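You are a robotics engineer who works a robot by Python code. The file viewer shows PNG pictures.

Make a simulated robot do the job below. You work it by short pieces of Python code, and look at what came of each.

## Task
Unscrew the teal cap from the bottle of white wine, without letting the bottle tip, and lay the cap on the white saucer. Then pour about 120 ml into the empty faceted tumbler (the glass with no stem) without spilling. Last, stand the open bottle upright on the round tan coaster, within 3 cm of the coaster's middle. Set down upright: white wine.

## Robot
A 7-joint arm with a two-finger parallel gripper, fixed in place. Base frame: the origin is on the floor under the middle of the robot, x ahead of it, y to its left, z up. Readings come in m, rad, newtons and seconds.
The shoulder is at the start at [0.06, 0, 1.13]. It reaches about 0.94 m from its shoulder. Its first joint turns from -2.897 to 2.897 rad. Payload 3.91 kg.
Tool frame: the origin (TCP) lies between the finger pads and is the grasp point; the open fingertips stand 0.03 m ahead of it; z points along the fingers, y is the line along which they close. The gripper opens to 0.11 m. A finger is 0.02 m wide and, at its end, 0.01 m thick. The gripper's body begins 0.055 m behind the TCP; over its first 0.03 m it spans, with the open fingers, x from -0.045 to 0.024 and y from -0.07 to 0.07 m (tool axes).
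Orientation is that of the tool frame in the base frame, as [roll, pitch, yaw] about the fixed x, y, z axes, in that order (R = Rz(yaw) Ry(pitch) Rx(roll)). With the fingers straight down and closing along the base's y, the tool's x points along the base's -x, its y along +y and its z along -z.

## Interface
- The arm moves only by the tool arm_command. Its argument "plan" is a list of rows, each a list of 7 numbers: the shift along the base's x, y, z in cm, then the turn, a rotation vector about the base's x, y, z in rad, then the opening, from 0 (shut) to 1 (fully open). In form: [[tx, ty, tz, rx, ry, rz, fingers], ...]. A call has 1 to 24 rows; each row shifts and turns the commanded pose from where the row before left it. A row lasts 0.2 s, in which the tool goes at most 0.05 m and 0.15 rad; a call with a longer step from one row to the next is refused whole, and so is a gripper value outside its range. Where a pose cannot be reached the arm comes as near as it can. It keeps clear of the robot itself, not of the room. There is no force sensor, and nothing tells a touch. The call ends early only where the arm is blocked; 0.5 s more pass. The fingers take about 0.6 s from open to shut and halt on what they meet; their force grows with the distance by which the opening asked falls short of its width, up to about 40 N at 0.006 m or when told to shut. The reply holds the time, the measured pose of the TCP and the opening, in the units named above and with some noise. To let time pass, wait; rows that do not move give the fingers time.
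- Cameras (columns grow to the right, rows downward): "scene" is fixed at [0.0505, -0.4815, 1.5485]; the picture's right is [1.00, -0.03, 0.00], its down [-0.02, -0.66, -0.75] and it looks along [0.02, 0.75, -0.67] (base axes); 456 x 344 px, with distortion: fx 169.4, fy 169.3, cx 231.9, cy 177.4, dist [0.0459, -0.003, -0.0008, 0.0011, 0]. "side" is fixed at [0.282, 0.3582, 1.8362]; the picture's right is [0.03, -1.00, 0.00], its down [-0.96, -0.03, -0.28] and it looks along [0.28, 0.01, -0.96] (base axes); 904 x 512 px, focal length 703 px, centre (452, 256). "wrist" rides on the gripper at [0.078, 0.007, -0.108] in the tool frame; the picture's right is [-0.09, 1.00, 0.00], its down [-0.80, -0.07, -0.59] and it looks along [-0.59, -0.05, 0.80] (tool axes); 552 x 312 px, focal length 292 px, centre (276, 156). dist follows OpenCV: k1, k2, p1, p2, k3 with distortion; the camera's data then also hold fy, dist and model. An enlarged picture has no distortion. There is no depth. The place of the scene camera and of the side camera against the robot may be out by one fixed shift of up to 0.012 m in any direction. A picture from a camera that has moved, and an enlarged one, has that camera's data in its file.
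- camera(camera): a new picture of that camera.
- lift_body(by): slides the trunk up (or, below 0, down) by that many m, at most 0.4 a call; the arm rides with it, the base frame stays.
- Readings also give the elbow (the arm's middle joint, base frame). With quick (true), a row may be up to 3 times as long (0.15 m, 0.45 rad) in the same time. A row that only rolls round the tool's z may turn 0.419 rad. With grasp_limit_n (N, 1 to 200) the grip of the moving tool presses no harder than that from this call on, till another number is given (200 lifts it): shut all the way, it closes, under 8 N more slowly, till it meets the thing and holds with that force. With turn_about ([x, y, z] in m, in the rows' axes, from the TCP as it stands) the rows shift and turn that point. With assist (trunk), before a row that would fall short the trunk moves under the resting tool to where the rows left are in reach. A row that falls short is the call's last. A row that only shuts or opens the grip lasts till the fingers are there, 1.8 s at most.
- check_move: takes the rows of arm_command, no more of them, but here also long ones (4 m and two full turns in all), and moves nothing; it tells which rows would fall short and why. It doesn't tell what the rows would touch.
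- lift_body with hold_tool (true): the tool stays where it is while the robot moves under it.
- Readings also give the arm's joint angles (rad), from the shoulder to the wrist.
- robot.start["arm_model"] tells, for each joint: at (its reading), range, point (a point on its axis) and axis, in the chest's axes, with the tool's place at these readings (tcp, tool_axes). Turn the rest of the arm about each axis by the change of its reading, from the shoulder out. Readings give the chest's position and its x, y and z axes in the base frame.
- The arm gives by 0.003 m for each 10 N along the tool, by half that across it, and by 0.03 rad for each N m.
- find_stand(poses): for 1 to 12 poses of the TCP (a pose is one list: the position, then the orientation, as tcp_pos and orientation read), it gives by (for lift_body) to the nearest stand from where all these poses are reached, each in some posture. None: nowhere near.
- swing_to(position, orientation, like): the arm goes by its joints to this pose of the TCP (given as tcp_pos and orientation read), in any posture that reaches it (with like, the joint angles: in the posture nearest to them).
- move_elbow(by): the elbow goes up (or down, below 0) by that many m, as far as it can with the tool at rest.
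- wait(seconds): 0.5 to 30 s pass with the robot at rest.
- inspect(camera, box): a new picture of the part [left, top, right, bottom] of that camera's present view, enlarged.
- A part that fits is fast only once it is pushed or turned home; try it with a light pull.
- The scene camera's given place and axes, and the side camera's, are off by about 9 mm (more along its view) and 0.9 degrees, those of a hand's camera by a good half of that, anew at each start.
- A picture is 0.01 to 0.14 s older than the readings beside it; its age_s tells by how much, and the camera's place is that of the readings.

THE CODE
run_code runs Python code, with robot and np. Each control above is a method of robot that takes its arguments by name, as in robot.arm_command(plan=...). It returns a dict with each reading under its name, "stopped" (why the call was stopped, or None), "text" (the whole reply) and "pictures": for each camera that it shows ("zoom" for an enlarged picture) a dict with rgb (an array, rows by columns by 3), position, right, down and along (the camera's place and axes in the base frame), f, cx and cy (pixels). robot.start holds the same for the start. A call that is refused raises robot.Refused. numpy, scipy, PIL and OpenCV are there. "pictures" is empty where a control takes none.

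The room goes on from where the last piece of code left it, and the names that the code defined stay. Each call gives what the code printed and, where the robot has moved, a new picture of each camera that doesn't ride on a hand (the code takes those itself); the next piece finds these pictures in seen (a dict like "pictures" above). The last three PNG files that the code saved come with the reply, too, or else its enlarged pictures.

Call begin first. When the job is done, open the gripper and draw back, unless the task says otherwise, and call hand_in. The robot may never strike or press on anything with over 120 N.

Request:
begin()

```text
The code runs in /workdir/runs/start0.
clock: 0.0
tcp_pos: [0.4173, -0.0471, 1.1944]
orientation: [3.141, 0.0, -3.141]
width: 0.11
joint angles: [-0.009, -0.028, -0.14, 2.03, -0.003, 1.14, -0.129]
elbow: [0.0867, -0.0077, 1.5092]
trunk travel left (down, up): [-0.575, 0.035]
chest position: [0.0005, -0.0001, 1.13]
chest axes: [[1.0, 0.0004, 0.0], [-0.0004, 1.0, -0.0001], [0.0, 0.0001, 1.0]]
at 0 s; pictures: scene, side
```

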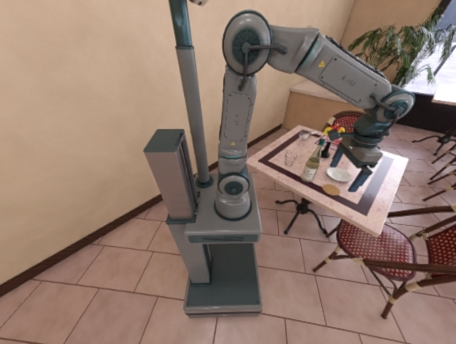

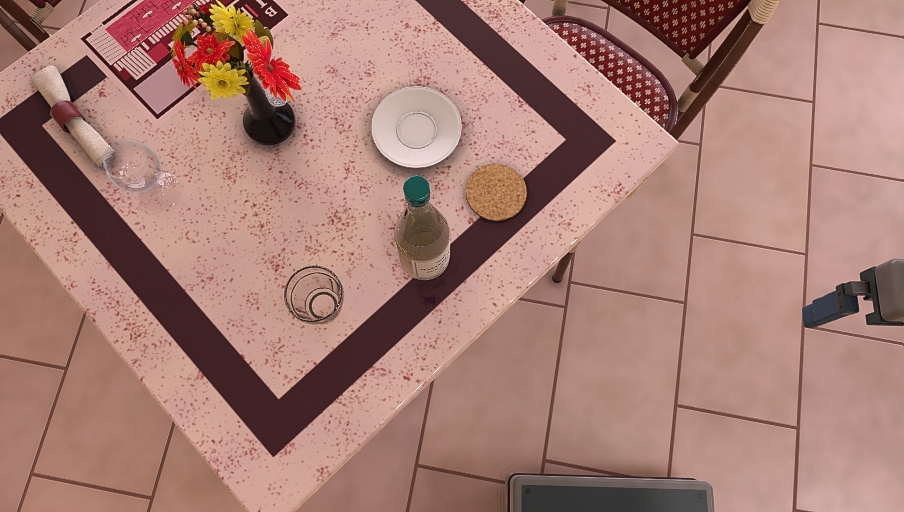

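```python
import pprint
s=robot.start
for k,v in s.items():
    if k!='pictures': print(k,v)
for k,p in s['pictures'].items():
    print(k,{a:b for a,b in p.items() if a!='rgb'})
r=robot.inspect(camera='side',box=[260,70,560,340])
r2=robot.inspect(camera='scene',box=[240,100,420,240])
r3=robot.camera(camera='wrist')
from PIL import Image
Image.fromarray(r['pictures']['zoom']['rgb']).save('a.png')
Image.fromarray(r2['pictures']['zoom']['rgb']).save('b.png')
Image.fromarray(r3['pictures']['wrist']['rgb']).save('c.png')
for q in (r,r2,r3):
  for k,p in q['pictures'].items():
    print(k,p['rgb'].shape,{a:b for a,b in p.items() if a!='rgb'})
print(r3['text'])
```

```text
stopped None
text clock: 0.0
tcp_pos: [0.4173, -0.0471, 1.1944]
orientation: [3.141, 0.0, -3.141]
width: 0.11
joint angles: [-0.009, -0.028, -0.14, 2.03, -0.003, 1.14, -0.129]
elbow: [0.0867, -0.0077, 1.5092]
trunk travel left (down, up): [-0.575, 0.035]
chest position: [0.0005, -0.0001, 1.13]
chest axes: [[1.0, 0.0004, 0.0], [-0.0004, 1.0, -0.0001], [0.0, 0.0001, 1.0]]
clock 0.0
tcp_pos [0.4173, -0.0471, 1.1944]
orientation [3.141, 0.0, -3.141]
width 0.11
joint angles [-0.009, -0.028, -0.14, 2.03, -0.003, 1.14, -0.129]
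elbow [0.0867, -0.0077, 1.5092]
trunk travel left (down, up) [-0.575, 0.035]
chest position [0.0005, -0.0001, 1.13]
chest axes [[1.0, 0.0004, 0.0], [-0.0004, 1.0, -0.0001], [0.0, 0.0001, 1.0]]
arm_model {'at': [-0.00838, -0.02827, -0.1398, 2.02929, -0.00436, 1.14057, -0.13003], 'range': [[-2.86234, 2.86234], [-1.46608, 2.05949], [-2.56563, 2.56563], [0.03491, 2.56563], [-2.86234, 2.86234], [-2.00713, 2.00713], [-3.00197, 3.00197]], 'point': [[0.06, -0.0001, -0.1599], [0.06, -0.0001, 0.0001], [0.0567, -0.0001, 0.114], [0.0867, -0.0051, 0.381], [0.2032, -0.0205, 0.3686], [0.4177, -0.0484, 0.2693], [0.4177, -0.0484, 0.1993]], 'axis': [[0.0, 0.0001, -1.0], [-0.0084, 1.0, 0.0001], [-0.0283, -0.0003, 0.9996], [0.131, 0.9914, 0.004], [0.9012, -0.1174, -0.4173], [0.1292, 0.9916, 0.0001], [-0.0001, 0.0001, -1.0]], 'slides': [False, False, False, False, False, False, False], 'tcp': [0.4177, -0.0484, 0.0643], 'tool_axes': [[-1.0, -0.0004, 0.0001], [-0.0004, 1.0, 0.0001], [-0.0001, 0.0001, -1.0]]}
scene {'position': array([ 0.0505, -0.4815,  1.5485]), 'right': array([ 0.9996, -0.0267,  0.    ]), 'down': array([-0.0177, -0.6648, -0.7468]), 'along': array([ 0.0199,  0.7465, -0.6651]), 'f': 169.4, 'cx': 231.9, 'cy': 177.4, 'fy': 169.3, 'dist': array([ 0.0459, -0.003 , -0.0008,  0.0011,  0.    ]), 'model': 'radial', 'age_s': 0.095}
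wrist {'position': array([ 0.3399, -0.0414,  1.3029]), 'right': array([ 8.730e-02,  9.962e-01, -7.000e-04]), 'down': array([ 0.8004, -0.0697,  0.5954]), 'along': array([ 0.5932, -0.0525, -0.8034]), 'f': 292.0, 'cx': 276.0, 'cy': 156.0, 'age_s': 0.1}
side {'position': array([0.282 , 0.3582, 1.8362]), 'right': array([ 0.0265, -0.9996,  0.    ]), 'down': array([-0.9589, -0.0254, -0.2825]), 'along': array([ 0.2824,  0.0075, -0.9593]), 'f': 703.4, 'cx': 452.0, 'cy': 256.0, 'age_s': 0.088}
zoom (512, 904, 3) {'position': array([0.282 , 0.3582, 1.8362]), 'right': array([ 0.0265, -0.9996,  0.    ]), 'down': array([-0.9589, -0.0254, -0.2825]), 'along': array([ 0.2824,  0.0075, -0.9593]), 'f': 1333.8, 'cx': 531.6, 'cy': 352.7, 'age_s': 0.088}
zoom (347, 456, 3) {'position': array([ 0.0505, -0.4815,  1.5485]), 'right': array([ 0.9996, -0.0267,  0.    ]), 'down': array([-0.0177, -0.6648, -0.7468]), 'along': array([ 0.0199,  0.7465, -0.6651]), 'f': 423.0, 'cx': -5.5, 'cy': 191.2, 'age_s': 0.095}
wrist (312, 552, 3) {'position': array([ 0.3399, -0.0414,  1.3029]), 'right': array([ 8.730e-02,  9.962e-01, -7.000e-04]), 'down': array([ 0.8004, -0.0697,  0.5954]), 'along': array([ 0.5932, -0.0525, -0.8034]), 'f': 292.0, 'cx': 276.0, 'cy': 156.0, 'age_s': 0.1}
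taken
at 0 s; pictures: a.png, b.png, c.png
```

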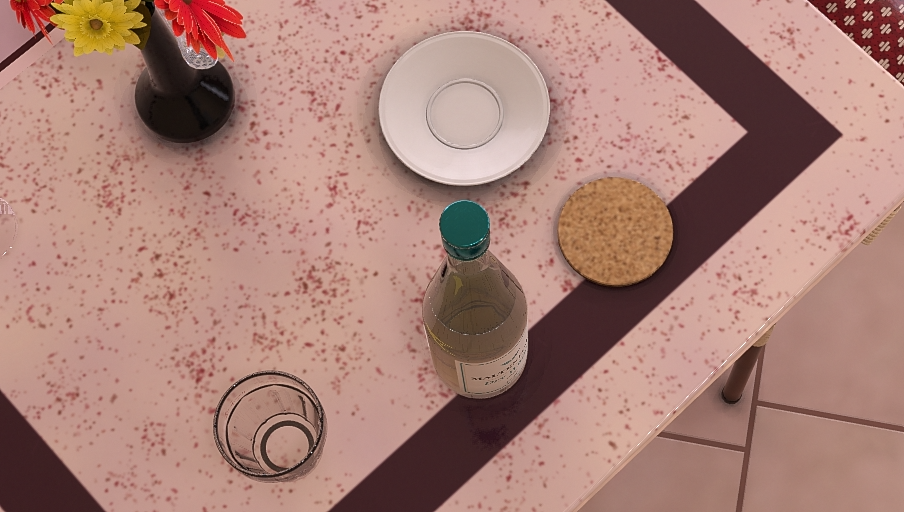

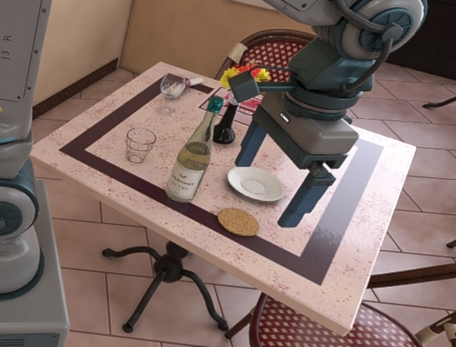

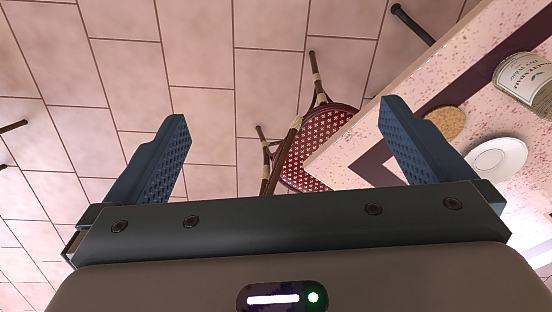

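```python
import numpy as np, cv2
from PIL import Image
from scipy.spatial.transform import Rotation as Rot
np.set_printoptions(precision=4,suppress=True)
def ray(p,u,v):
    d=np.array(p['along'])+np.array(p['right'])*(u-p['cx'])/p['f']+np.array(p['down'])*(v-p['cy'])/p['f']
    return np.array(p['position']),d/np.linalg.norm(d)
def tri(*rays):
    A=np.zeros((3,3));b=np.zeros(3)
    for o,d in rays:
        M=np.eye(3)-np.outer(d,d);A+=M;b+=M@o
    x=np.linalg.solve(A,b)
    return x,[np.linalg.norm(np.cross(x-o,d)) for o,d in rays]
def onz(p,u,v,z):
    o,d=ray(p,u,v);return o+d*(z-o[2])/d[2]
def proj(p,X):
    X=np.array(X)-p['position'];z=X@p['along']
    return np.stack([p['cx']+p['f']*(X@p['right'])/z,p['cy']+p['f']*(X@p['down'])/z],-1)
def save(p,n,sc=1):
    im=Image.fromarray(p['rgb'] if isinstance(p,dict) else p)
    if sc!=1: im=im.resize((int(im.width*sc),int(im.height*sc)),Image.LANCZOS)
    im.save(n)
def zoom(cam,box):
    return robot.inspect(camera=cam,box=[int(b) for b in box])['pictures']['zoom']
def cam(c): return robot.camera(camera=c)['pictures'][c]
A=r['pictures']['zoom'];B=r2['pictures']['zoom'];C=r3['pictures']['wrist']
print('coaster',tri(ray(A,615.5,230),ray(B,238,221),ray(C,444,123)))
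print('saucer',tri(ray(A,464,108),ray(B,255,183),ray(C,496,159)))
print('cap',tri(ray(A,464,222),ray(B,217,98)))
print('glass rim',tri(ray(A,270,424),ray(B,141,136)))
z1=zoom('scene',[280,130,356,200]);save(z1,'a.png',2)
z2=zoom('side',[370,160,490,300]);save(z2,'b.png')
z3=zoom('wrist',[400,20,552,200]);save(z3,'c.png')
```

```text
coaster (array([0.7153, 0.298 , 0.7349]), [np.float64(0.005996073984029673), np.float64(0.009163736645389475), np.float64(0.015021550140066193)])
saucer (array([0.8216, 0.4365, 0.7491]), [np.float64(0.00765691454084178), np.float64(0.011103020157460322), np.float64(0.01851932376384848)])
cap (array([0.6046, 0.4091, 1.041 ]), [np.float64(0.002513474183686353), np.float64(0.0025134741836863434)])
glass rim (array([0.5178, 0.5674, 0.8261]), [np.float64(0.001565523998508486), np.float64(0.0015655239985084186)])
at 0 s; pictures: a.png, b.png, c.png
```

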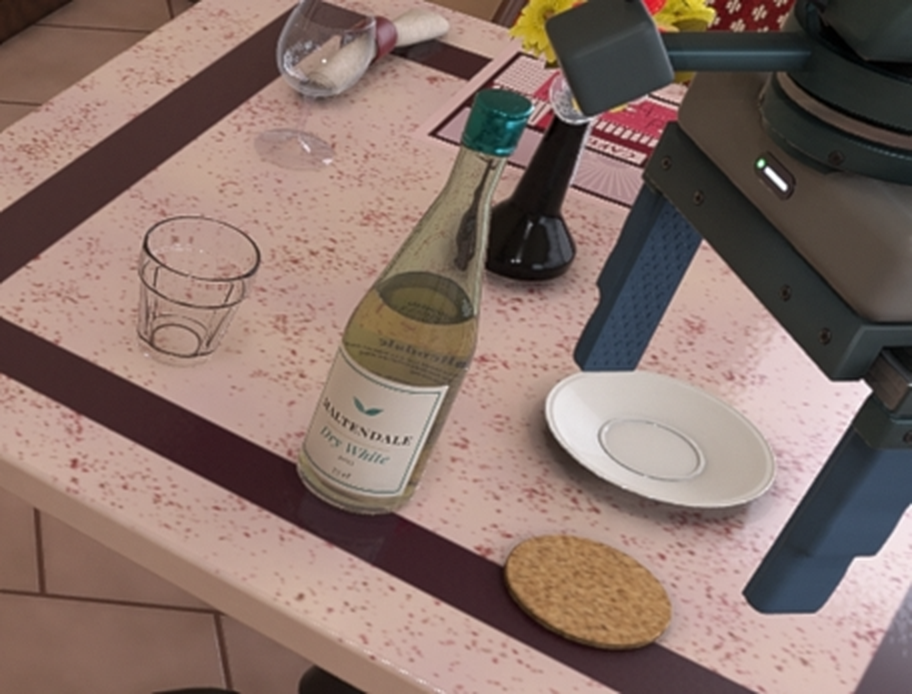

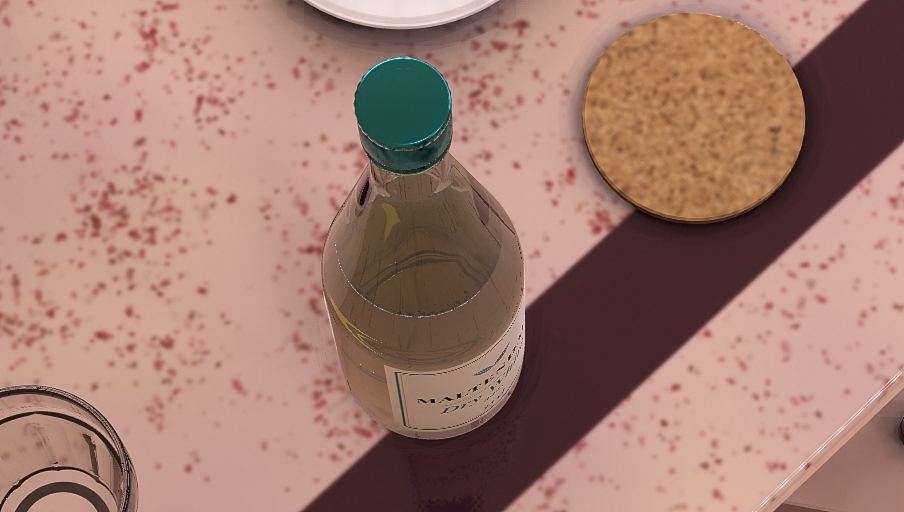

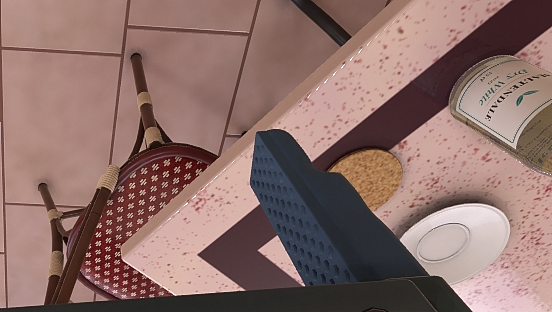

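```python
S={'last':robot.start,'grip':1.0}
def Rof(r): return Rot.from_euler('xyz',r['orientation'])
S['p']=np.array(robot.start['tcp_pos']);S['R']=Rof(robot.start)
def upd(r,sync=False):
    S['last']=r
    if sync: S['p']=np.array(r['tcp_pos']);S['R']=Rof(r)
def rep(r=None):
    r=r or S['last']
    e=np.array(r['tcp_pos'])-S['p'];er=(Rof(r)*S['R'].inv()).as_rotvec()
    print('t',r['clock'],'pos',r['tcp_pos'],'err mm',(e*1000).round(1),'rot err',er.round(3),'w',r['width'],'q',r['joint angles'],'stop',r['stopped'])
def rows_to(p,R,g=None,v=0.04,w=0.12,n=None,ease=False):
    g=S['grip'] if g is None else g
    dp=np.array(p)-S['p'];rv=(R*S['R'].inv()).as_rotvec()
    if n is None: n=max(1,int(np.ceil(max(np.linalg.norm(dp)/v,np.linalg.norm(rv)/w)*(1.5 if ease else 1))))
    t=np.linspace(0,1,n+1)
    if ease: t=3*t**2-2*t**3
    return [[*(dp*100*d),*(rv*d),g] for d in np.diff(t)]
def send(rows,**kw):
    for i in range(0,len(rows),24):
        ch=[[float(x) for x in r] for r in rows[i:i+24]]
        r=robot.arm_command(plan=ch,**kw)
        for c in ch:
            S['p']=S['p']+np.array(c[:3])/100;S['R']=Rot.from_rotvec(c[3:6])*S['R'];S['grip']=c[6]
        upd(r)
        if r['stopped']:
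            print('STOPPED',r['text']);upd(r,True);raise RuntimeError('stopped')
    return r
def go(p=None,R=None,g=None,v=0.04,w=0.12,n=None,ease=False,quiet=False,**kw):
    p=S['p'] if p is None else p;R=S['R'] if R is None else R
    r=send(rows_to(p,R,g,v,w,n,ease),**kw)
    if not quiet: rep(r)
    return r
def chk(p,R):
    rows=rows_to(p,R,n=1)
    print(robot.check_move(plan=[[float(x) for x in r] for r in rows])['text'])
def Rdown(yaw):  # yaw = heading of tool -x (the way the wrist camera looks)
    return Rot.from_euler('z',yaw)*Rot.from_matrix(np.diag([-1,1,-1.]))
def Rz_(yaw,pitch,roll=0): # fingers point along heading yaw, pitch below the horizontal; camera above for roll=0
    return Rot.from_euler('z',yaw)*Rot.from_euler('y',pitch-np.pi/2)*Rot.from_matrix(np.diag([-1,1,-1.]))*Rot.from_euler('z',roll)
print(Rz_(0,0).as_matrix())
V=[]
def snap(name=None):
    r=robot.camera(camera='wrist');p=r['pictures']['wrist'];p['tcp']=np.array(r['tcp_pos']);p['R']=Rof(r);V.append(p)
    if name: save(p,name,1.6)
    print('view',len(V)-1);return p
chk([0.55,0.37,1.2],Rdown(0.6))
```

```text
[[-0.  0.  1.]
 [ 0.  1.  0.]
 [-1.  0. -0.]]
every row is in reach
at 0 s; pictures: scene, side
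```

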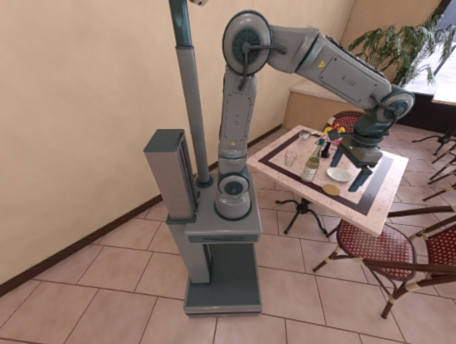

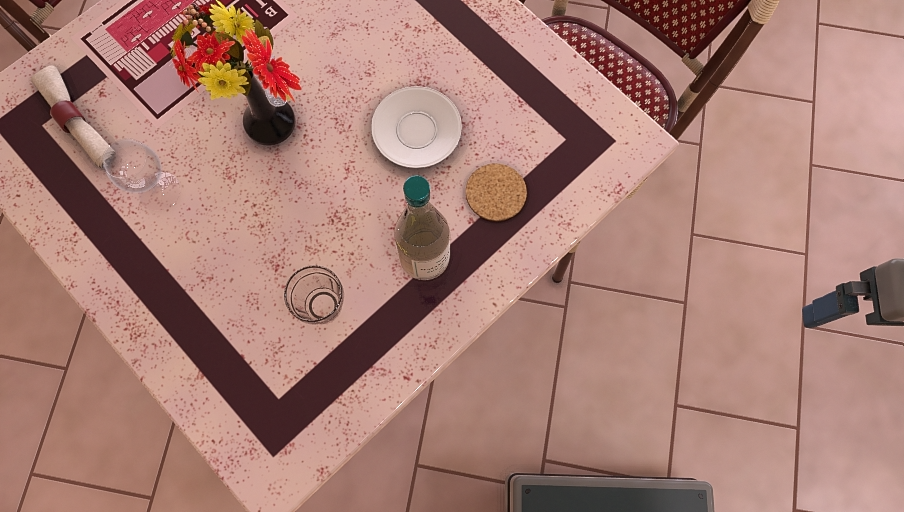

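```python
go([0.45,0.22,1.2],Rdown(0.6));snap('a.png')
go([0.47,0.45,1.2],Rdown(0.2));snap('b.png')
go([0.62,0.25,1.2],Rdown(1.5));snap('c.png')
```

```text
t 1.9 pos [0.4485, 0.2222, 1.2011] err mm [-1.5  2.2  1.1] rot err [ 0.002  0.002 -0.003] w 0.11 q [-0.347, 0.188, 0.195, 1.752, -0.037, 1.208, -0.042] stop None
Traceback (most recent call last):
  File "code4", line 2, in <module>
    go([0.45,0.22,1.2],Rdown(0.6));snap('a.png')
                                   ~~~~^^^^^^^^^
  File "code3", line 44, in snap
    r=robot.camera(camera='wrist');p=r['pictures']['wrist'];p['tcp']=np.array(r['tcp_pos']);p['R']=Rof(r);V.append(p)
                                                                              ~^^^^^^^^^^^
KeyError: 'tcp_pos'
at 2 s; pictures: scene, side
```

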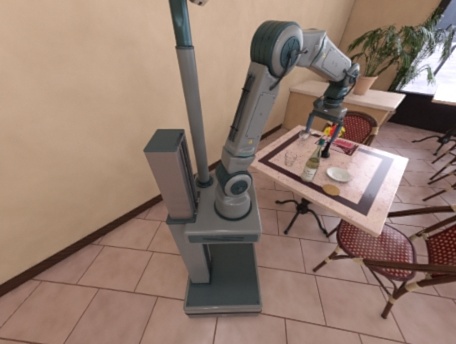

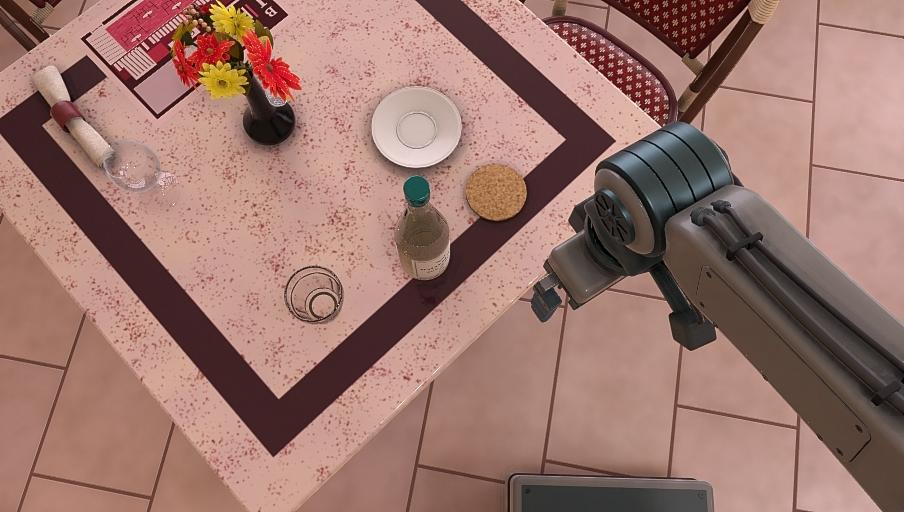

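```python
def snap(name=None):
    r=robot.camera(camera='wrist');p=r['pictures']['wrist'];p['tcp']=np.array(S['last']['tcp_pos']);p['R']=Rof(S['last']);V.append(p)
    if name: save(p,name,1.6)
    print('view',len(V)-1,p['position']);return p
snap('a.png')
go([0.47,0.45,1.2],Rdown(0.2));snap('b.png')
go([0.62,0.25,1.2],Rdown(1.5));snap('c.png')
```

```text
view 0 [0.3799 0.1838 1.3107]
t 3.6 pos [0.4719, 0.4461, 1.1986] err mm [ 1.9 -3.9 -1.4] rot err [-0.004 -0.001  0.003] w 0.11 q [-0.721, 0.641, 0.197, 1.077, -0.12, 1.436, 0.693] stop None
view 1 [0.3941 0.437  1.3069]
t 6.3 pos [0.6187, 0.2497, 1.1994] err mm [-1.3 -0.3 -0.6] rot err [0.002 0.005 0.002] w 0.11 q [-0.209, 0.679, 0.407, 1.037, -0.248, 1.471, -0.942] stop None
view 2 [0.6085 0.1727 1.309 ]
at 6 s; pictures: scene, side, a.png, b.png, c.png
```

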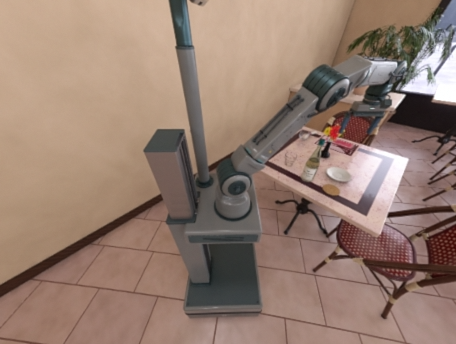

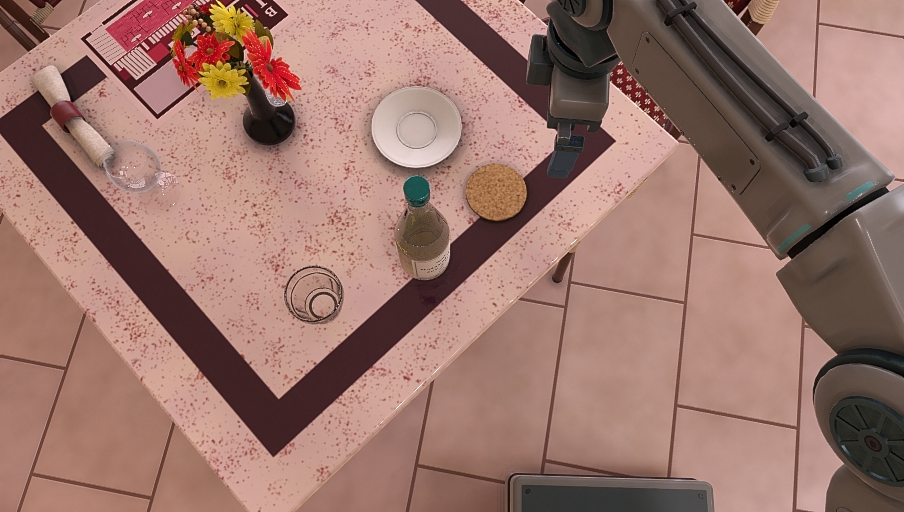

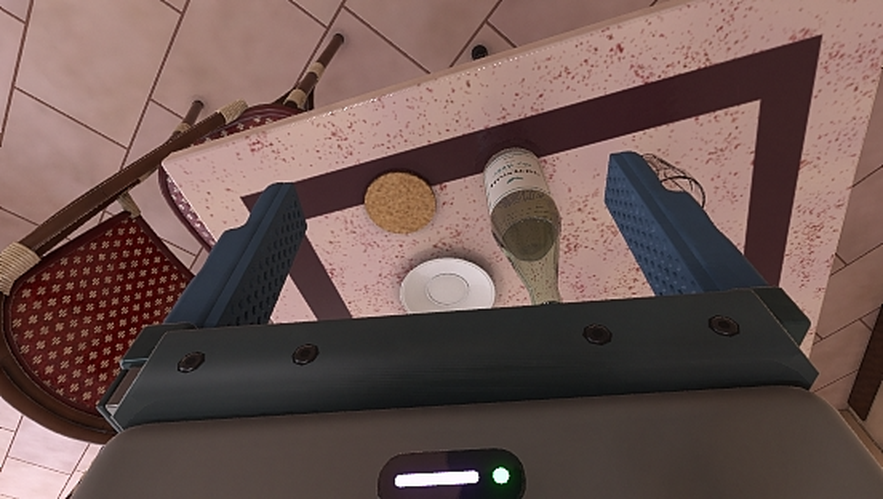

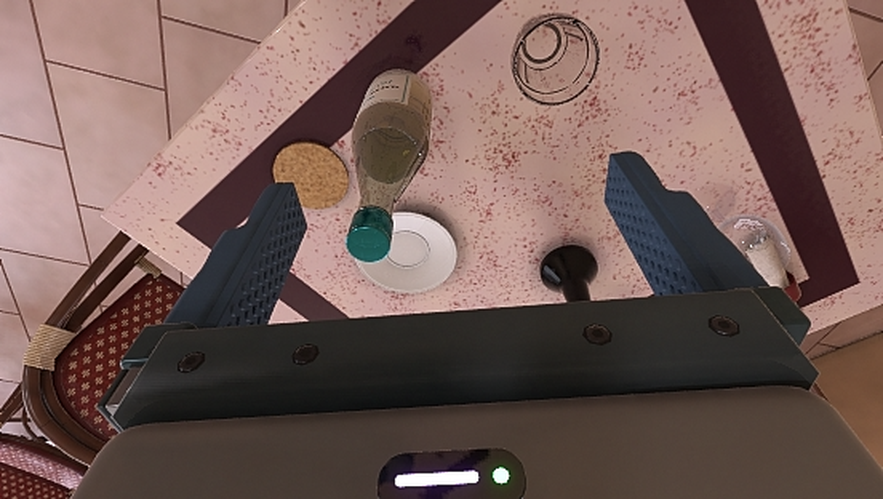

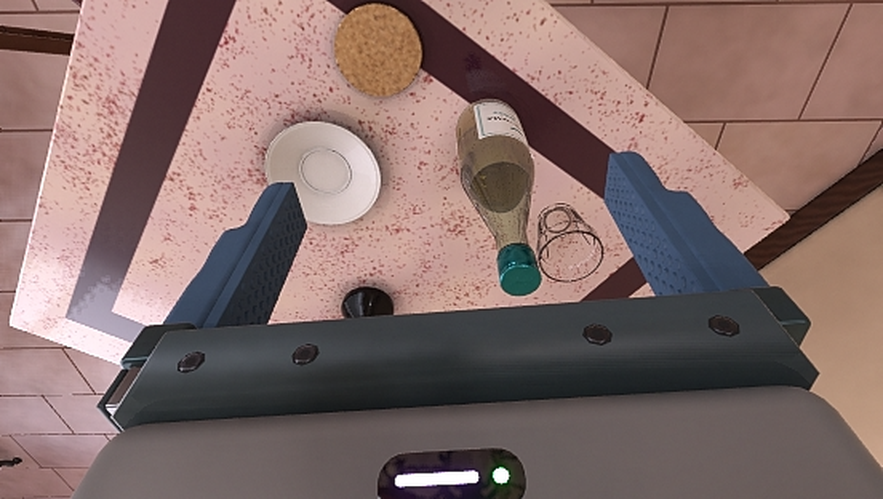

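```python
def rest(t=0.6,q=False):
    r=robot.wait(seconds=t);upd(r)
    if not q: rep(r)
    return r
side0=robot.start['pictures']['side']
V.clear()
rest();snap()
go([0.62,0.40,1.17],Rdown(1.6),quiet=True);rest();snap('a.png')
go([0.60,0.41,1.15],Rdown(0.6),quiet=True);rest();snap('b.png')
go([0.58,0.45,1.17],Rdown(-0.6),quiet=True);rest();snap('c.png')
```

```text
t 6.9 pos [0.619, 0.2495, 1.1993] err mm [-1.  -0.5 -0.7] rot err [ 0.002  0.005 -0.   ] w 0.11 q [-0.211, 0.679, 0.405, 1.037, -0.248, 1.471, -0.939] stop None
view 0 [0.6076 0.1715 1.3076]
t 8.8 pos [0.6208, 0.3995, 1.1691] err mm [ 0.8 -0.5 -0.9] rot err [-0.     0.002 -0.   ] w 0.11 q [-0.541, 1.045, 0.382, 0.414, -0.33, 1.71, -0.908] stop None
view 1 [0.6162 0.3219 1.2767]
t 11.8 pos [0.6012, 0.4091, 1.1484] err mm [ 1.2 -0.9 -1.6] rot err [-0.003  0.003 -0.003] w 0.11 q [-0.565, 0.941, 0.25, 0.663, -0.201, 1.557, 0.122] stop None
view 2 [0.5339 0.3716 1.2589]
t 15.0 pos [0.5801, 0.449, 1.1697] err mm [ 0.1 -1.  -0.3] rot err [-0.     0.    -0.002] w 0.11 q [-0.696, 1.019, 0.073, 0.436, -0.063, 1.689, 1.328] stop None
view 3 [0.5196 0.4977 1.2788]
at 15 s; pictures: scene, side, a.png, b.png, c.png
```

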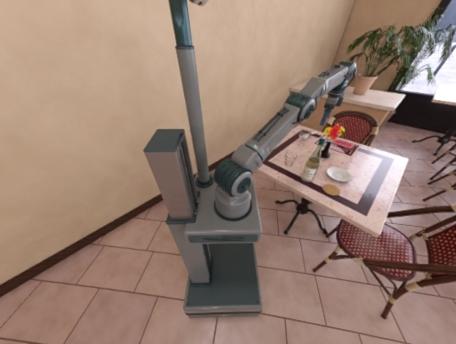

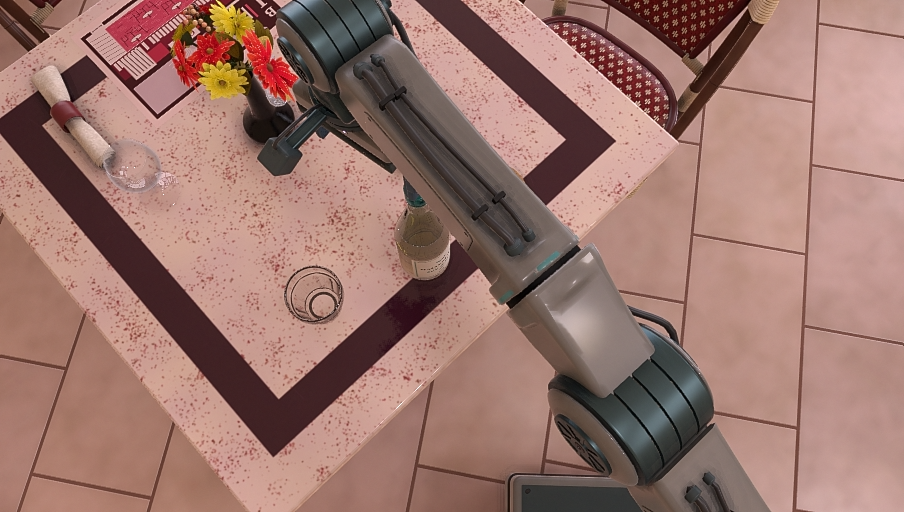

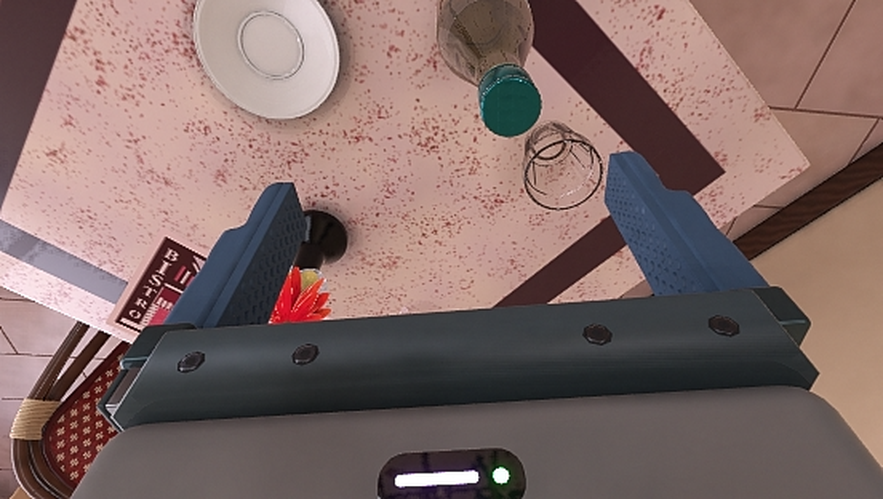

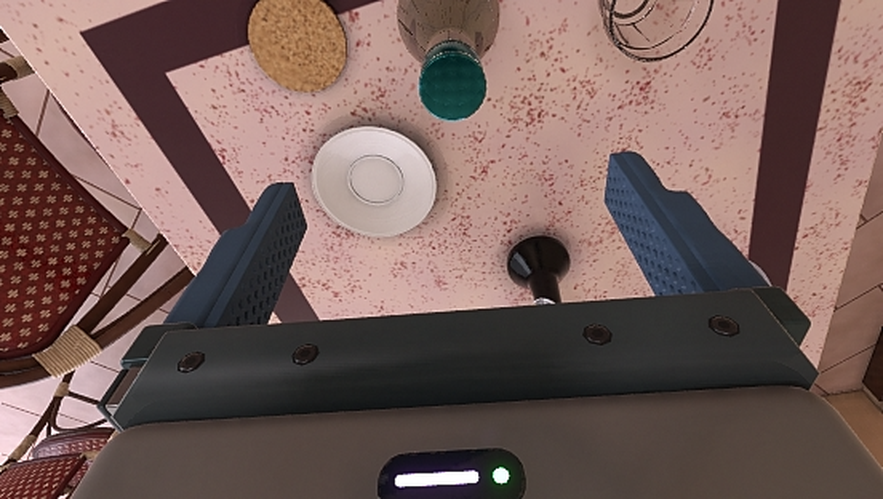

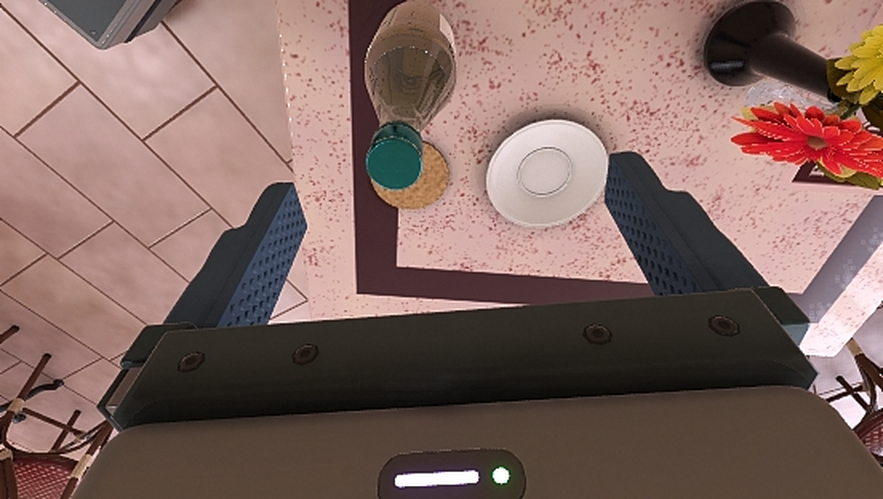

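```python
for uv in [(680,143),(275,456),(615,141),(133,165),(268,120),(0,215)]: print(uv,onz(side0,*uv,0.74))
go([0.45,0.35,1.17],Rdown(0.6),quiet=True)
go([0.42,0.33,1.0],Rz_(0.7,1.2),quiet=True);rest();snap('a.png')
go([0.42,0.45,1.0],Rz_(0.1,1.3),quiet=True);rest();snap('b.png')
go([0.42,0.40,1.15],Rz_(0.5,1.9),quiet=True);rest();snap('c.png')
```

```text
(680, 143) [ 0.8158 -0.0165  0.74  ]
(275, 456) [0.2853 0.6237 0.74  ]
(615, 141) [0.8166 0.0941 0.74  ]
(133, 165) [0.7506 0.9096 0.74  ]
(268, 120) [0.8404 0.6901 0.74  ]
(0, 215) [0.6555 1.1155 0.74  ]
t 19.8 pos [0.4173, 0.3273, 0.9989] err mm [-2.7 -2.7 -1.1] rot err [ 0.001  0.002 -0.   ] w 0.11 q [-0.611, 0.417, 0.159, 2.15, -0.37, 0.222, 0.393] stop None
view 4 [0.3283 0.2616 1.0725]
t 22.1 pos [0.4181, 0.4483, 0.9992] err mm [-1.9 -1.7 -0.8] rot err [-0.    -0.002 -0.001] w 0.11 q [-1.031, 0.644, -0.086, 1.693, -0.26, 0.644, 1.065] stop None
view 5 [0.3147 0.445  1.083 ]
t 24.4 pos [0.4214, 0.3988, 1.1533] err mm [ 1.4 -1.2  3.3] rot err [ 0.003  0.001 -0.002] w 0.11 q [-0.679, 0.639, 0.199, 1.241, -0.002, 1.58, 0.361] stop None
view 6 [0.3841 0.3875 1.2803]
at 24 s; pictures: scene, side, a.png, b.png, c.png
```

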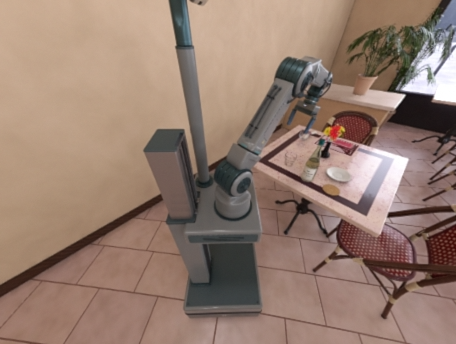

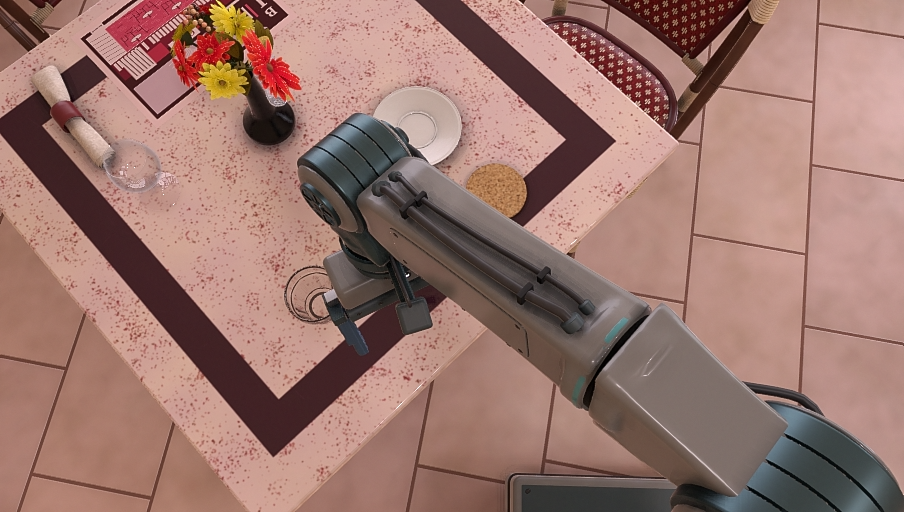

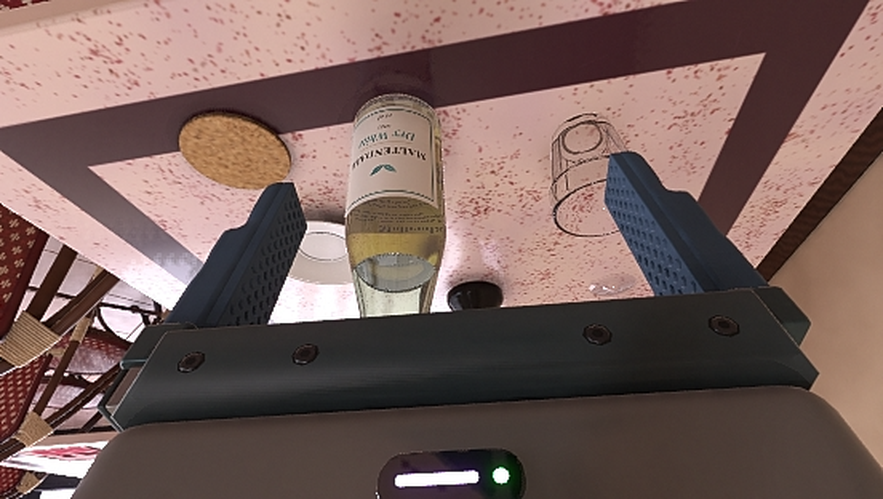

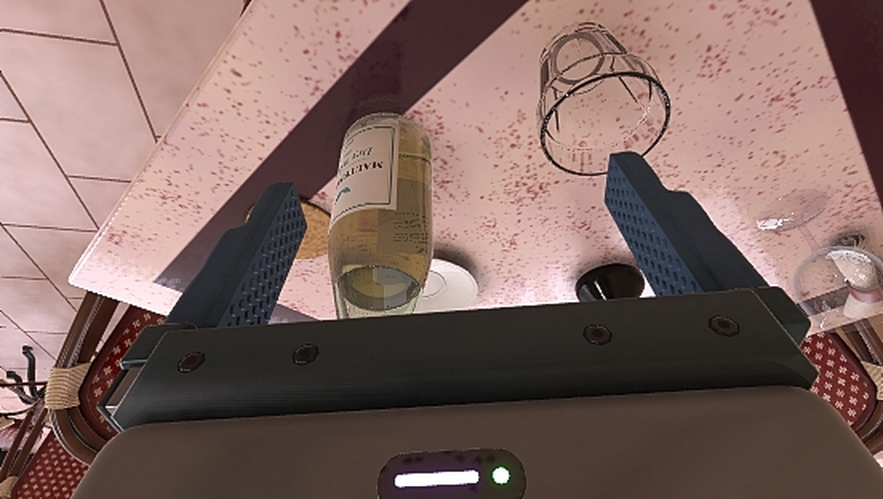

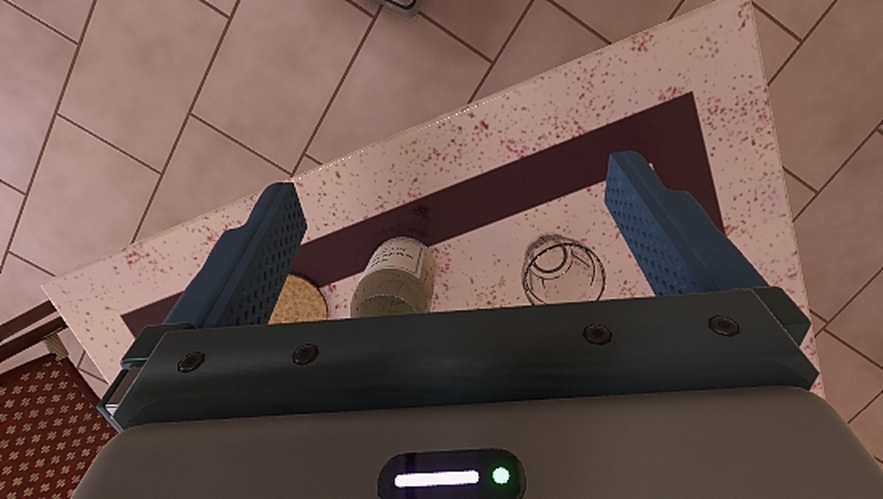

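```python
from scipy.optimize import least_squares
X0,Y0,RES=0.2,-0.05,0.001
gx,gy=np.meshgrid(np.arange(900)*RES+X0,np.arange(1000)*RES+Y0,indexing='ij')
wm=np.ones((312,552),np.uint8)
poly=np.array([[0,499],[0,420],[130,320],[215,225],[265,175],[300,175],[312,225],[280,315],[645,288],[598,200],[603,145],[650,147],[700,190],[775,280],[883,300],[883,499]])/1.6
cv2.fillPoly(wm,[poly.astype(np.int32)],0)
def rect(p,z,mask=None):
    P=np.stack([gx,gy,np.full_like(gx,z)],-1)
    uv=(proj(p,P)-0.5).astype(np.float32)
    front=((P-p['position'])@p['along'])>0.05
    g=p['rgb'][...,1].astype(np.float32)
    im=cv2.remap(g,uv[...,0],uv[...,1],cv2.INTER_LINEAR)
    m=cv2.remap(np.ones(g.shape,np.uint8) if mask is None else mask,uv[...,0],uv[...,1],cv2.INTER_NEAREST)*front
    im=cv2.GaussianBlur(im,(0,0),1.0);im=(im-cv2.GaussianBlur(im,(0,0),6))
    return im,m
def matches(ref,p,z,mask,sr=30,h=18,th=0.6):
    a,ma=rect(ref,z);b,mb=rect(p,z,mask);out=[]
    for i in range(sr+h,900-sr-h,20):
        for j in range(sr+h,1000-sr-h,20):
            if mb[i-h:i+h+1,j-h:j+h+1].min()==0 or ma[i,j]==0: continue
            t=b[i-h:i+h+1,j-h:j+h+1]
            if t.std()<1.5 or t.std()>14: continue
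            c=cv2.matchTemplate(a[i-h-sr:i+h+sr+1,j-h-sr:j+h+sr+1],t,cv2.TM_CCOEFF_NORMED)
            k=np.unravel_index(c.argmax(),c.shape)
            if c[k]<th or min(k)==0 or max(k)==2*sr: continue
            c2=c.copy();c2[max(0,k[0]-4):k[0]+5,max(0,k[1]-4):k[1]+5]=0
            if c2.max()>c[k]*0.75: continue
            sub=lambda l,m,r:0.5*(l-r)/(l-2*m+r)
            di=k[0]-sr+sub(c[k[0]-1,k[1]],c[k],c[k[0]+1,k[1]]);dj=k[1]-sr+sub(c[k[0],k[1]-1],c[k],c[k[0],k[1]+1])
            out.append([*proj(ref,[X0+(i+di)*RES,Y0+(j+dj)*RES,z]),*proj(p,[X0+i*RES,Y0+j*RES,z]),di,dj])
    return np.array(out)
M=[matches(side0,p,0.74,wm) for p in V]
for m in M: print(len(m),np.median(m[:,4:],0) if len(m) else None)
def corr(p,x,local=True):
    q=dict(p);Rm=np.stack([p['right'],p['down'],p['along']],1)
    u,_,vt=np.linalg.svd(Rm);Rm=u@vt
    q['position']=p['position']+Rm@x[:3];R2=Rm@Rot.from_rotvec(x[3:6]).as_matrix()
    q['right'],q['down'],q['along']=R2.T;return q
def onzv(p,uv,z):
    d=p['along']+np.outer((uv[:,0]-p['cx'])/p['f'],p['right'])+np.outer((uv[:,1]-p['cy'])/p['f'],p['down'])
    return p['position']+d*((z-p['position'][2])/d[:,2])[:,None]
def res(x,detail=False):
    sd=corr(side0,x[6:12]);o=[]
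    for i,(p,m) in enumerate(zip(V,M)):
        if len(m)==0: continue
        e=x[13+6*i:19+6*i]
        o.append((proj(corr(corr(p,x[:6]),e),onzv(sd,m[:,:2],x[12]))-m[:,2:4]).ravel()/0.6)
    if detail: return o
    return np.concatenate(o)
def full(x):
    r=res(x);r=np.sign(r)*np.sqrt(np.log1p(r*r))
    return np.concatenate([r,x[:3]/0.004,x[3:6]/0.007,x[6:9]/0.012,x[9:12]/0.012,(x[13:].reshape(-1,6)/np.array([.0005]*3+[.0012]*3)).ravel()])
x0=np.zeros(13+6*len(V));x0[12]=0.74
sol=least_squares(full,x0,x_scale=0.001);x=sol.x
print(x[:6],x[6:12],x[12]);print([np.median(abs(o))*0.6 for o in res(x,True)]);print(x[13:].reshape(-1,6))
print(np.sqrt(np.diag(np.linalg.inv(sol.jac.T@sol.jac)))[:13])
```

```text
221 [21.9764  2.908 ]
318 [22.7188  4.4671]
294 [13.7846  2.0595]
185 [12.7209 10.0382]
180 [ 9.397  -2.4815]
190 [8.2975 4.4535]
110 [13.5723  2.735 ]
[-0.0021  0.0009 -0.0124 -0.0001 -0.0062  0.0111] [ 0.0013  0.0061  0.0013 -0.0056  0.0046  0.0007] 0.7496951878267302
[np.float64(0.06320034003385899), np.float64(0.041681216807759824), np.float64(0.036807171039441755), np.float64(0.06288177998217037), np.float64(0.051663061794755556), np.float64(0.047856989662960814), np.float64(0.06913080448767062)]
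[[-0.      0.0004  0.0001 -0.0009  0.0009 -0.001 ]
 [ 0.0001  0.0004 -0.0004 -0.0009  0.0002  0.0001]
 [ 0.0001 -0.0004  0.0003  0.0013 -0.      0.0009]
 [ 0.0005 -0.0002  0.0001  0.0008  0.0012  0.0009]
 [-0.0002 -0.0003 -0.0004  0.0001 -0.0015 -0.0004]
 [ 0.0001  0.0002 -0.0001 -0.0005 -0.0001 -0.0002]
 [-0.0006 -0.      0.0002  0.0001 -0.0009  0.0001]]
[0.0006 0.0009 0.0013 0.0007 0.0013 0.0015 0.0014 0.0012 0.0025 0.001
 0.0012 0.0018 0.0013]
at 24 s; pictures: none, as the robot has not moved
```

```python
XW=x[:6].copy();XS=x[6:12].copy();ZT=0.75
W=[corr(corr(p,XW),x[13+6*i:19+6*i]) for i,p in enumerate(V)]
sd0=corr(side0,XS);Az=corr(A,XS);Z2=corr(z2,XS)
def tealmask(p):
    h=cv2.cvtColor(p['rgb'],cv2.COLOR_RGB2HSV)
    m=((h[...,0]>70)&(h[...,0]<97)&(h[...,1]>110)&(h[...,2]>20)).astype(np.uint8)
    m=cv2.morphologyEx(m,cv2.MORPH_CLOSE,np.ones((3,3)))
    n,l,st,c=cv2.connectedComponentsWithStats(m)
    k=1+st[1:,4].argmax();return (l==k).astype(np.uint8)
th=np.linspace(0,2*np.pi,72,endpoint=False)
def circ(c,r,z): return np.stack([c[0]+r*np.cos(th),c[1]+r*np.sin(th),np.full_like(th,z)],1)
dirs=np.stack([np.cos(th[::2]),np.sin(th[::2])],1)
def supp(m):
    yy,xx=np.nonzero(m);return ((np.stack([xx,yy],1)+0.5)@dirs.T).max(0)+0.3
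def fitcap(views,x0=[0.605,0.41,1.04,0.015,0.02]):
    sp=[supp(tealmask(p)) for p in views]
    def f(x):
        P=np.vstack([circ(x,x[3],x[2]),circ(x,x[3],x[2]-x[4])])
        return np.concatenate([((proj(p,P)@dirs.T).max(0)-s)*np.linalg.norm(p['position']-x[:3])/p['f']*1000 for p,s in zip(views,sp)])
    s=least_squares(f,x0,loss='soft_l1',f_scale=0.5,x_scale=0.001);print(s.x,np.abs(s.fun).reshape(len(views),-1).mean(1));return s.x
capx=fitcap([W[0],W[1],W[2],W[3],Z2]);fitcap([W[0],W[1],W[2],W[3]])
def draw(p,curves,name,sc=2,box=None):
    im=cv2.resize(p['rgb'],None,fx=sc,fy=sc,interpolation=cv2.INTER_CUBIC)
    for c in curves:
        uv=proj(p,c)*sc-0.5
        for u in uv: cv2.circle(im,(int(u[0]*16),int(u[1]*16)),12,(0,255,0),-1,cv2.LINE_AA,4)
    if box is not None: im=im[int(box[1]*sc):int(box[3]*sc),int(box[0]*sc):int(box[2]*sc)]
    if name: Image.fromarray(im).save(name)
    return im
print('coaster',onz(Az,615.5,230,0.755),'saucer',onz(Az,464,114,0.755),onz(Az,464,108,0.768))
print('saucer well',tri(ray(Az,464,114),ray(W[2],376/1.6,179/1.6),ray(W[3],544/1.6,171/1.6),ray(W[1],271/1.6,44/1.6),ray(W[0],325/1.6,171/1.6)))
print('rim',tri(ray(Az,270,424),ray(W[1],563/1.6,174/1.6),ray(W[5],605/1.6,123/1.6),ray(W[6],564/1.6,275/1.6)))
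draw(Z2,[circ(capx,capx[3],capx[2]),circ(capx,capx[3],capx[2]-capx[4]),circ(capx,0.038,0.755),circ(capx,0.038,0.89)],'a.png',1.5)
draw(W[4],[circ(capx,0.038,0.755),circ(capx,0.038,0.89)],'b.png',2)
```

```text
[0.587  0.4035 1.0487 0.0146 0.0192] [1.5603 0.5936 0.6196 0.5325 0.6147]
[0.5869 0.4035 1.0489 0.0144 0.0205] [1.417  0.6365 0.7008 0.5668]
coaster [0.6997 0.29   0.755 ] saucer [0.8062 0.4252 0.755 ] [0.8056 0.4246 0.768 ]
saucer well (array([0.8087, 0.4244, 0.7478]), [np.float64(0.0014718855436450242), np.float64(0.0007484404364012312), np.float64(0.0013843512911399089), np.float64(0.000944479026375531), np.float64(0.0012153622180258539)])
rim (array([0.5006, 0.5593, 0.832 ]), [np.float64(0.002439533269332152), np.float64(0.0007897259415084643), np.float64(0.001984892188733743), np.float64(0.004207375182318377)])
at 24 s; pictures: a.png, b.png
```

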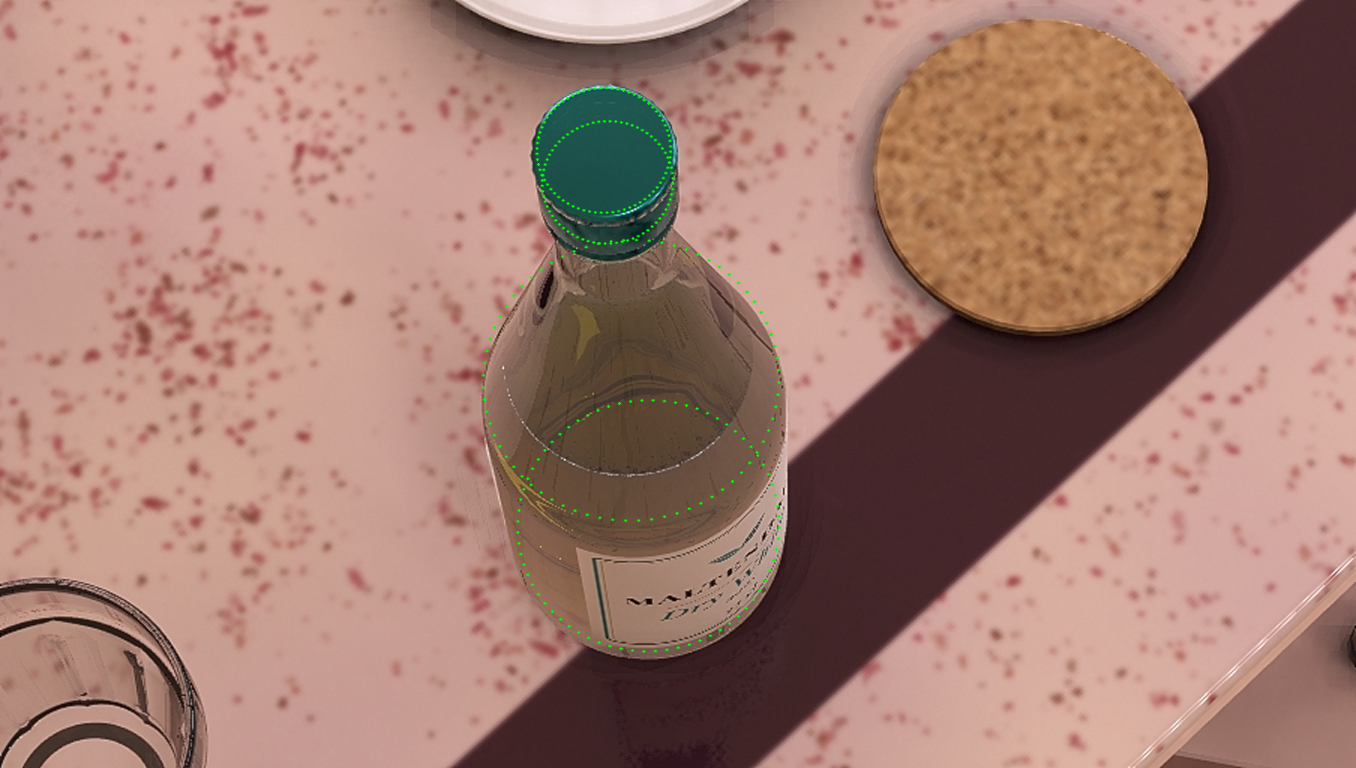

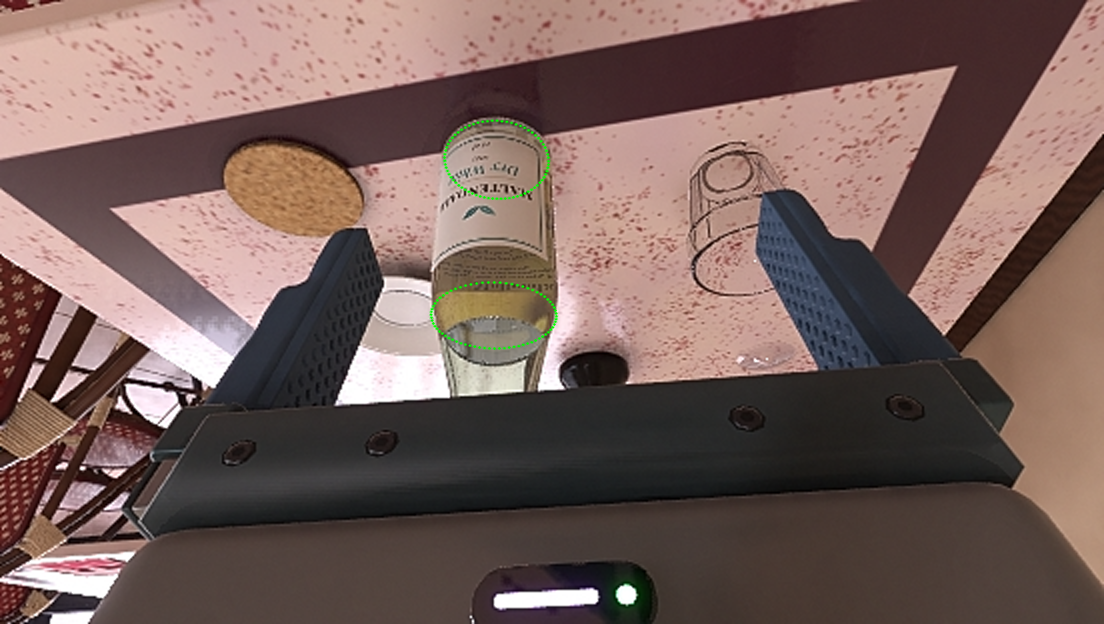

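```python
AM=robot.start['arm_model']
at=np.array(AM['at']);PT=np.array(AM['point']);AX=np.array(AM['axis']);AX/=np.linalg.norm(AX,axis=1)[:,None];RG=np.array(AM['range'])
T0=np.array(AM['tcp']);R0=Rot.from_matrix(np.array(AM['tool_axes']).T)
def fk(q,h=1.13,pts=False):
    R=np.eye(3);t=np.zeros(3);P=[]
    for i in range(7):
        P.append(R@PT[i]+t+[0,0,h])
        Ri=cv2.Rodrigues(AX[i]*(q[i]-at[i]))[0]
        t=t+R@(PT[i]-Ri@PT[i]);R=R@Ri
    p=R@T0+t+[0,0,h];Rr=Rot.from_matrix(R)*R0
    return (p,Rr,np.array(P)) if pts else (p,Rr)
def ik(p,R,q0,h=1.13,wq=0.01):
    q0=np.clip(np.array(q0,float),RG[:,0]+1e-3,RG[:,1]-1e-3)
    def f(q):
        a,b=fk(q,h);return np.concatenate([(a-p)*3,(b*R.inv()).as_rotvec(),wq*(q-q0)])
    s=least_squares(f,q0,bounds=(RG[:,0],RG[:,1]));return s.x,np.linalg.norm(s.fun[:6])
L=S['last'];print(fk(L['joint angles'],L['chest position'][2])[0],L['tcp_pos'],L['chest position'])
BOT=np.array([0.587,0.4035]);GL=np.array([0.5006,0.5593])
def hd(a): return np.array([np.cos(a),np.sin(a),0])
p=np.array([*BOT,1.05])-0.12*hd(0.65)
chk(p,Rz_(0.65,0.6))
for pp,RR in [(p,Rz_(0.65,0.6)),(np.array([*BOT,0.93])-0.2*hd(0.65),Rz_(0.65,0.4)),(np.array([*GL,0.87])-0.12*hd(0.9),Rz_(0.9,0.7))]:
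  for h in (1.13,0.95,0.8):
    print(h,ik(pp,RR,L['joint angles'],h))
```

```text
[0.4212 0.398  1.1524] [0.4214, 0.3988, 1.1533] [-0.0006, 0.0001, 1.1301]
every row is in reach
1.13 (array([-0.6906,  0.4115, -0.0393,  2.2739, -0.0104, -0.5137,  0.0245]), np.float64(0.0004947876998783779))
0.95 (array([-0.6652,  0.0633, -0.0098,  2.0904, -0.2097,  0.0181,  0.2131]), np.float64(0.0006785294701846049))
0.8 (array([-0.5874, -0.0389,  0.0665,  1.7612, -0.0043,  0.4489,  0.0081]), np.float64(0.00033632025031969263))
1.13 (array([-0.7049,  0.824 , -0.0465,  2.509 ,  0.0083, -1.3604,  0.0387]), np.float64(0.0006829635212018174))
0.95 (array([-0.62  ,  0.1766,  0.0405,  2.5648,  0.017 , -0.77  , -0.015 ]), np.float64(0.000589010498575143))
0.8 (array([-0.5096, -0.187 ,  0.1323,  2.3696, -0.0905, -0.2139,  0.1069]), np.float64(0.00046501880282598466))
1.13 (array([-0.9163,  0.9043, -0.0124,  2.017 ,  0.0004, -0.6497,  0.0126]), np.float64(0.00048181112901240727))
0.95 (array([-0.933 ,  0.4762, -0.0327,  2.0697, -0.025 , -0.2744,  0.038 ]), np.float64(0.0004560968643878615))
0.8 (array([-0.798 ,  0.227 ,  0.1238,  1.9244, -0.2596,  0.1254,  0.2483]), np.float64(0.00040576877010073793))
at 24 s; pictures: scene, side
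```

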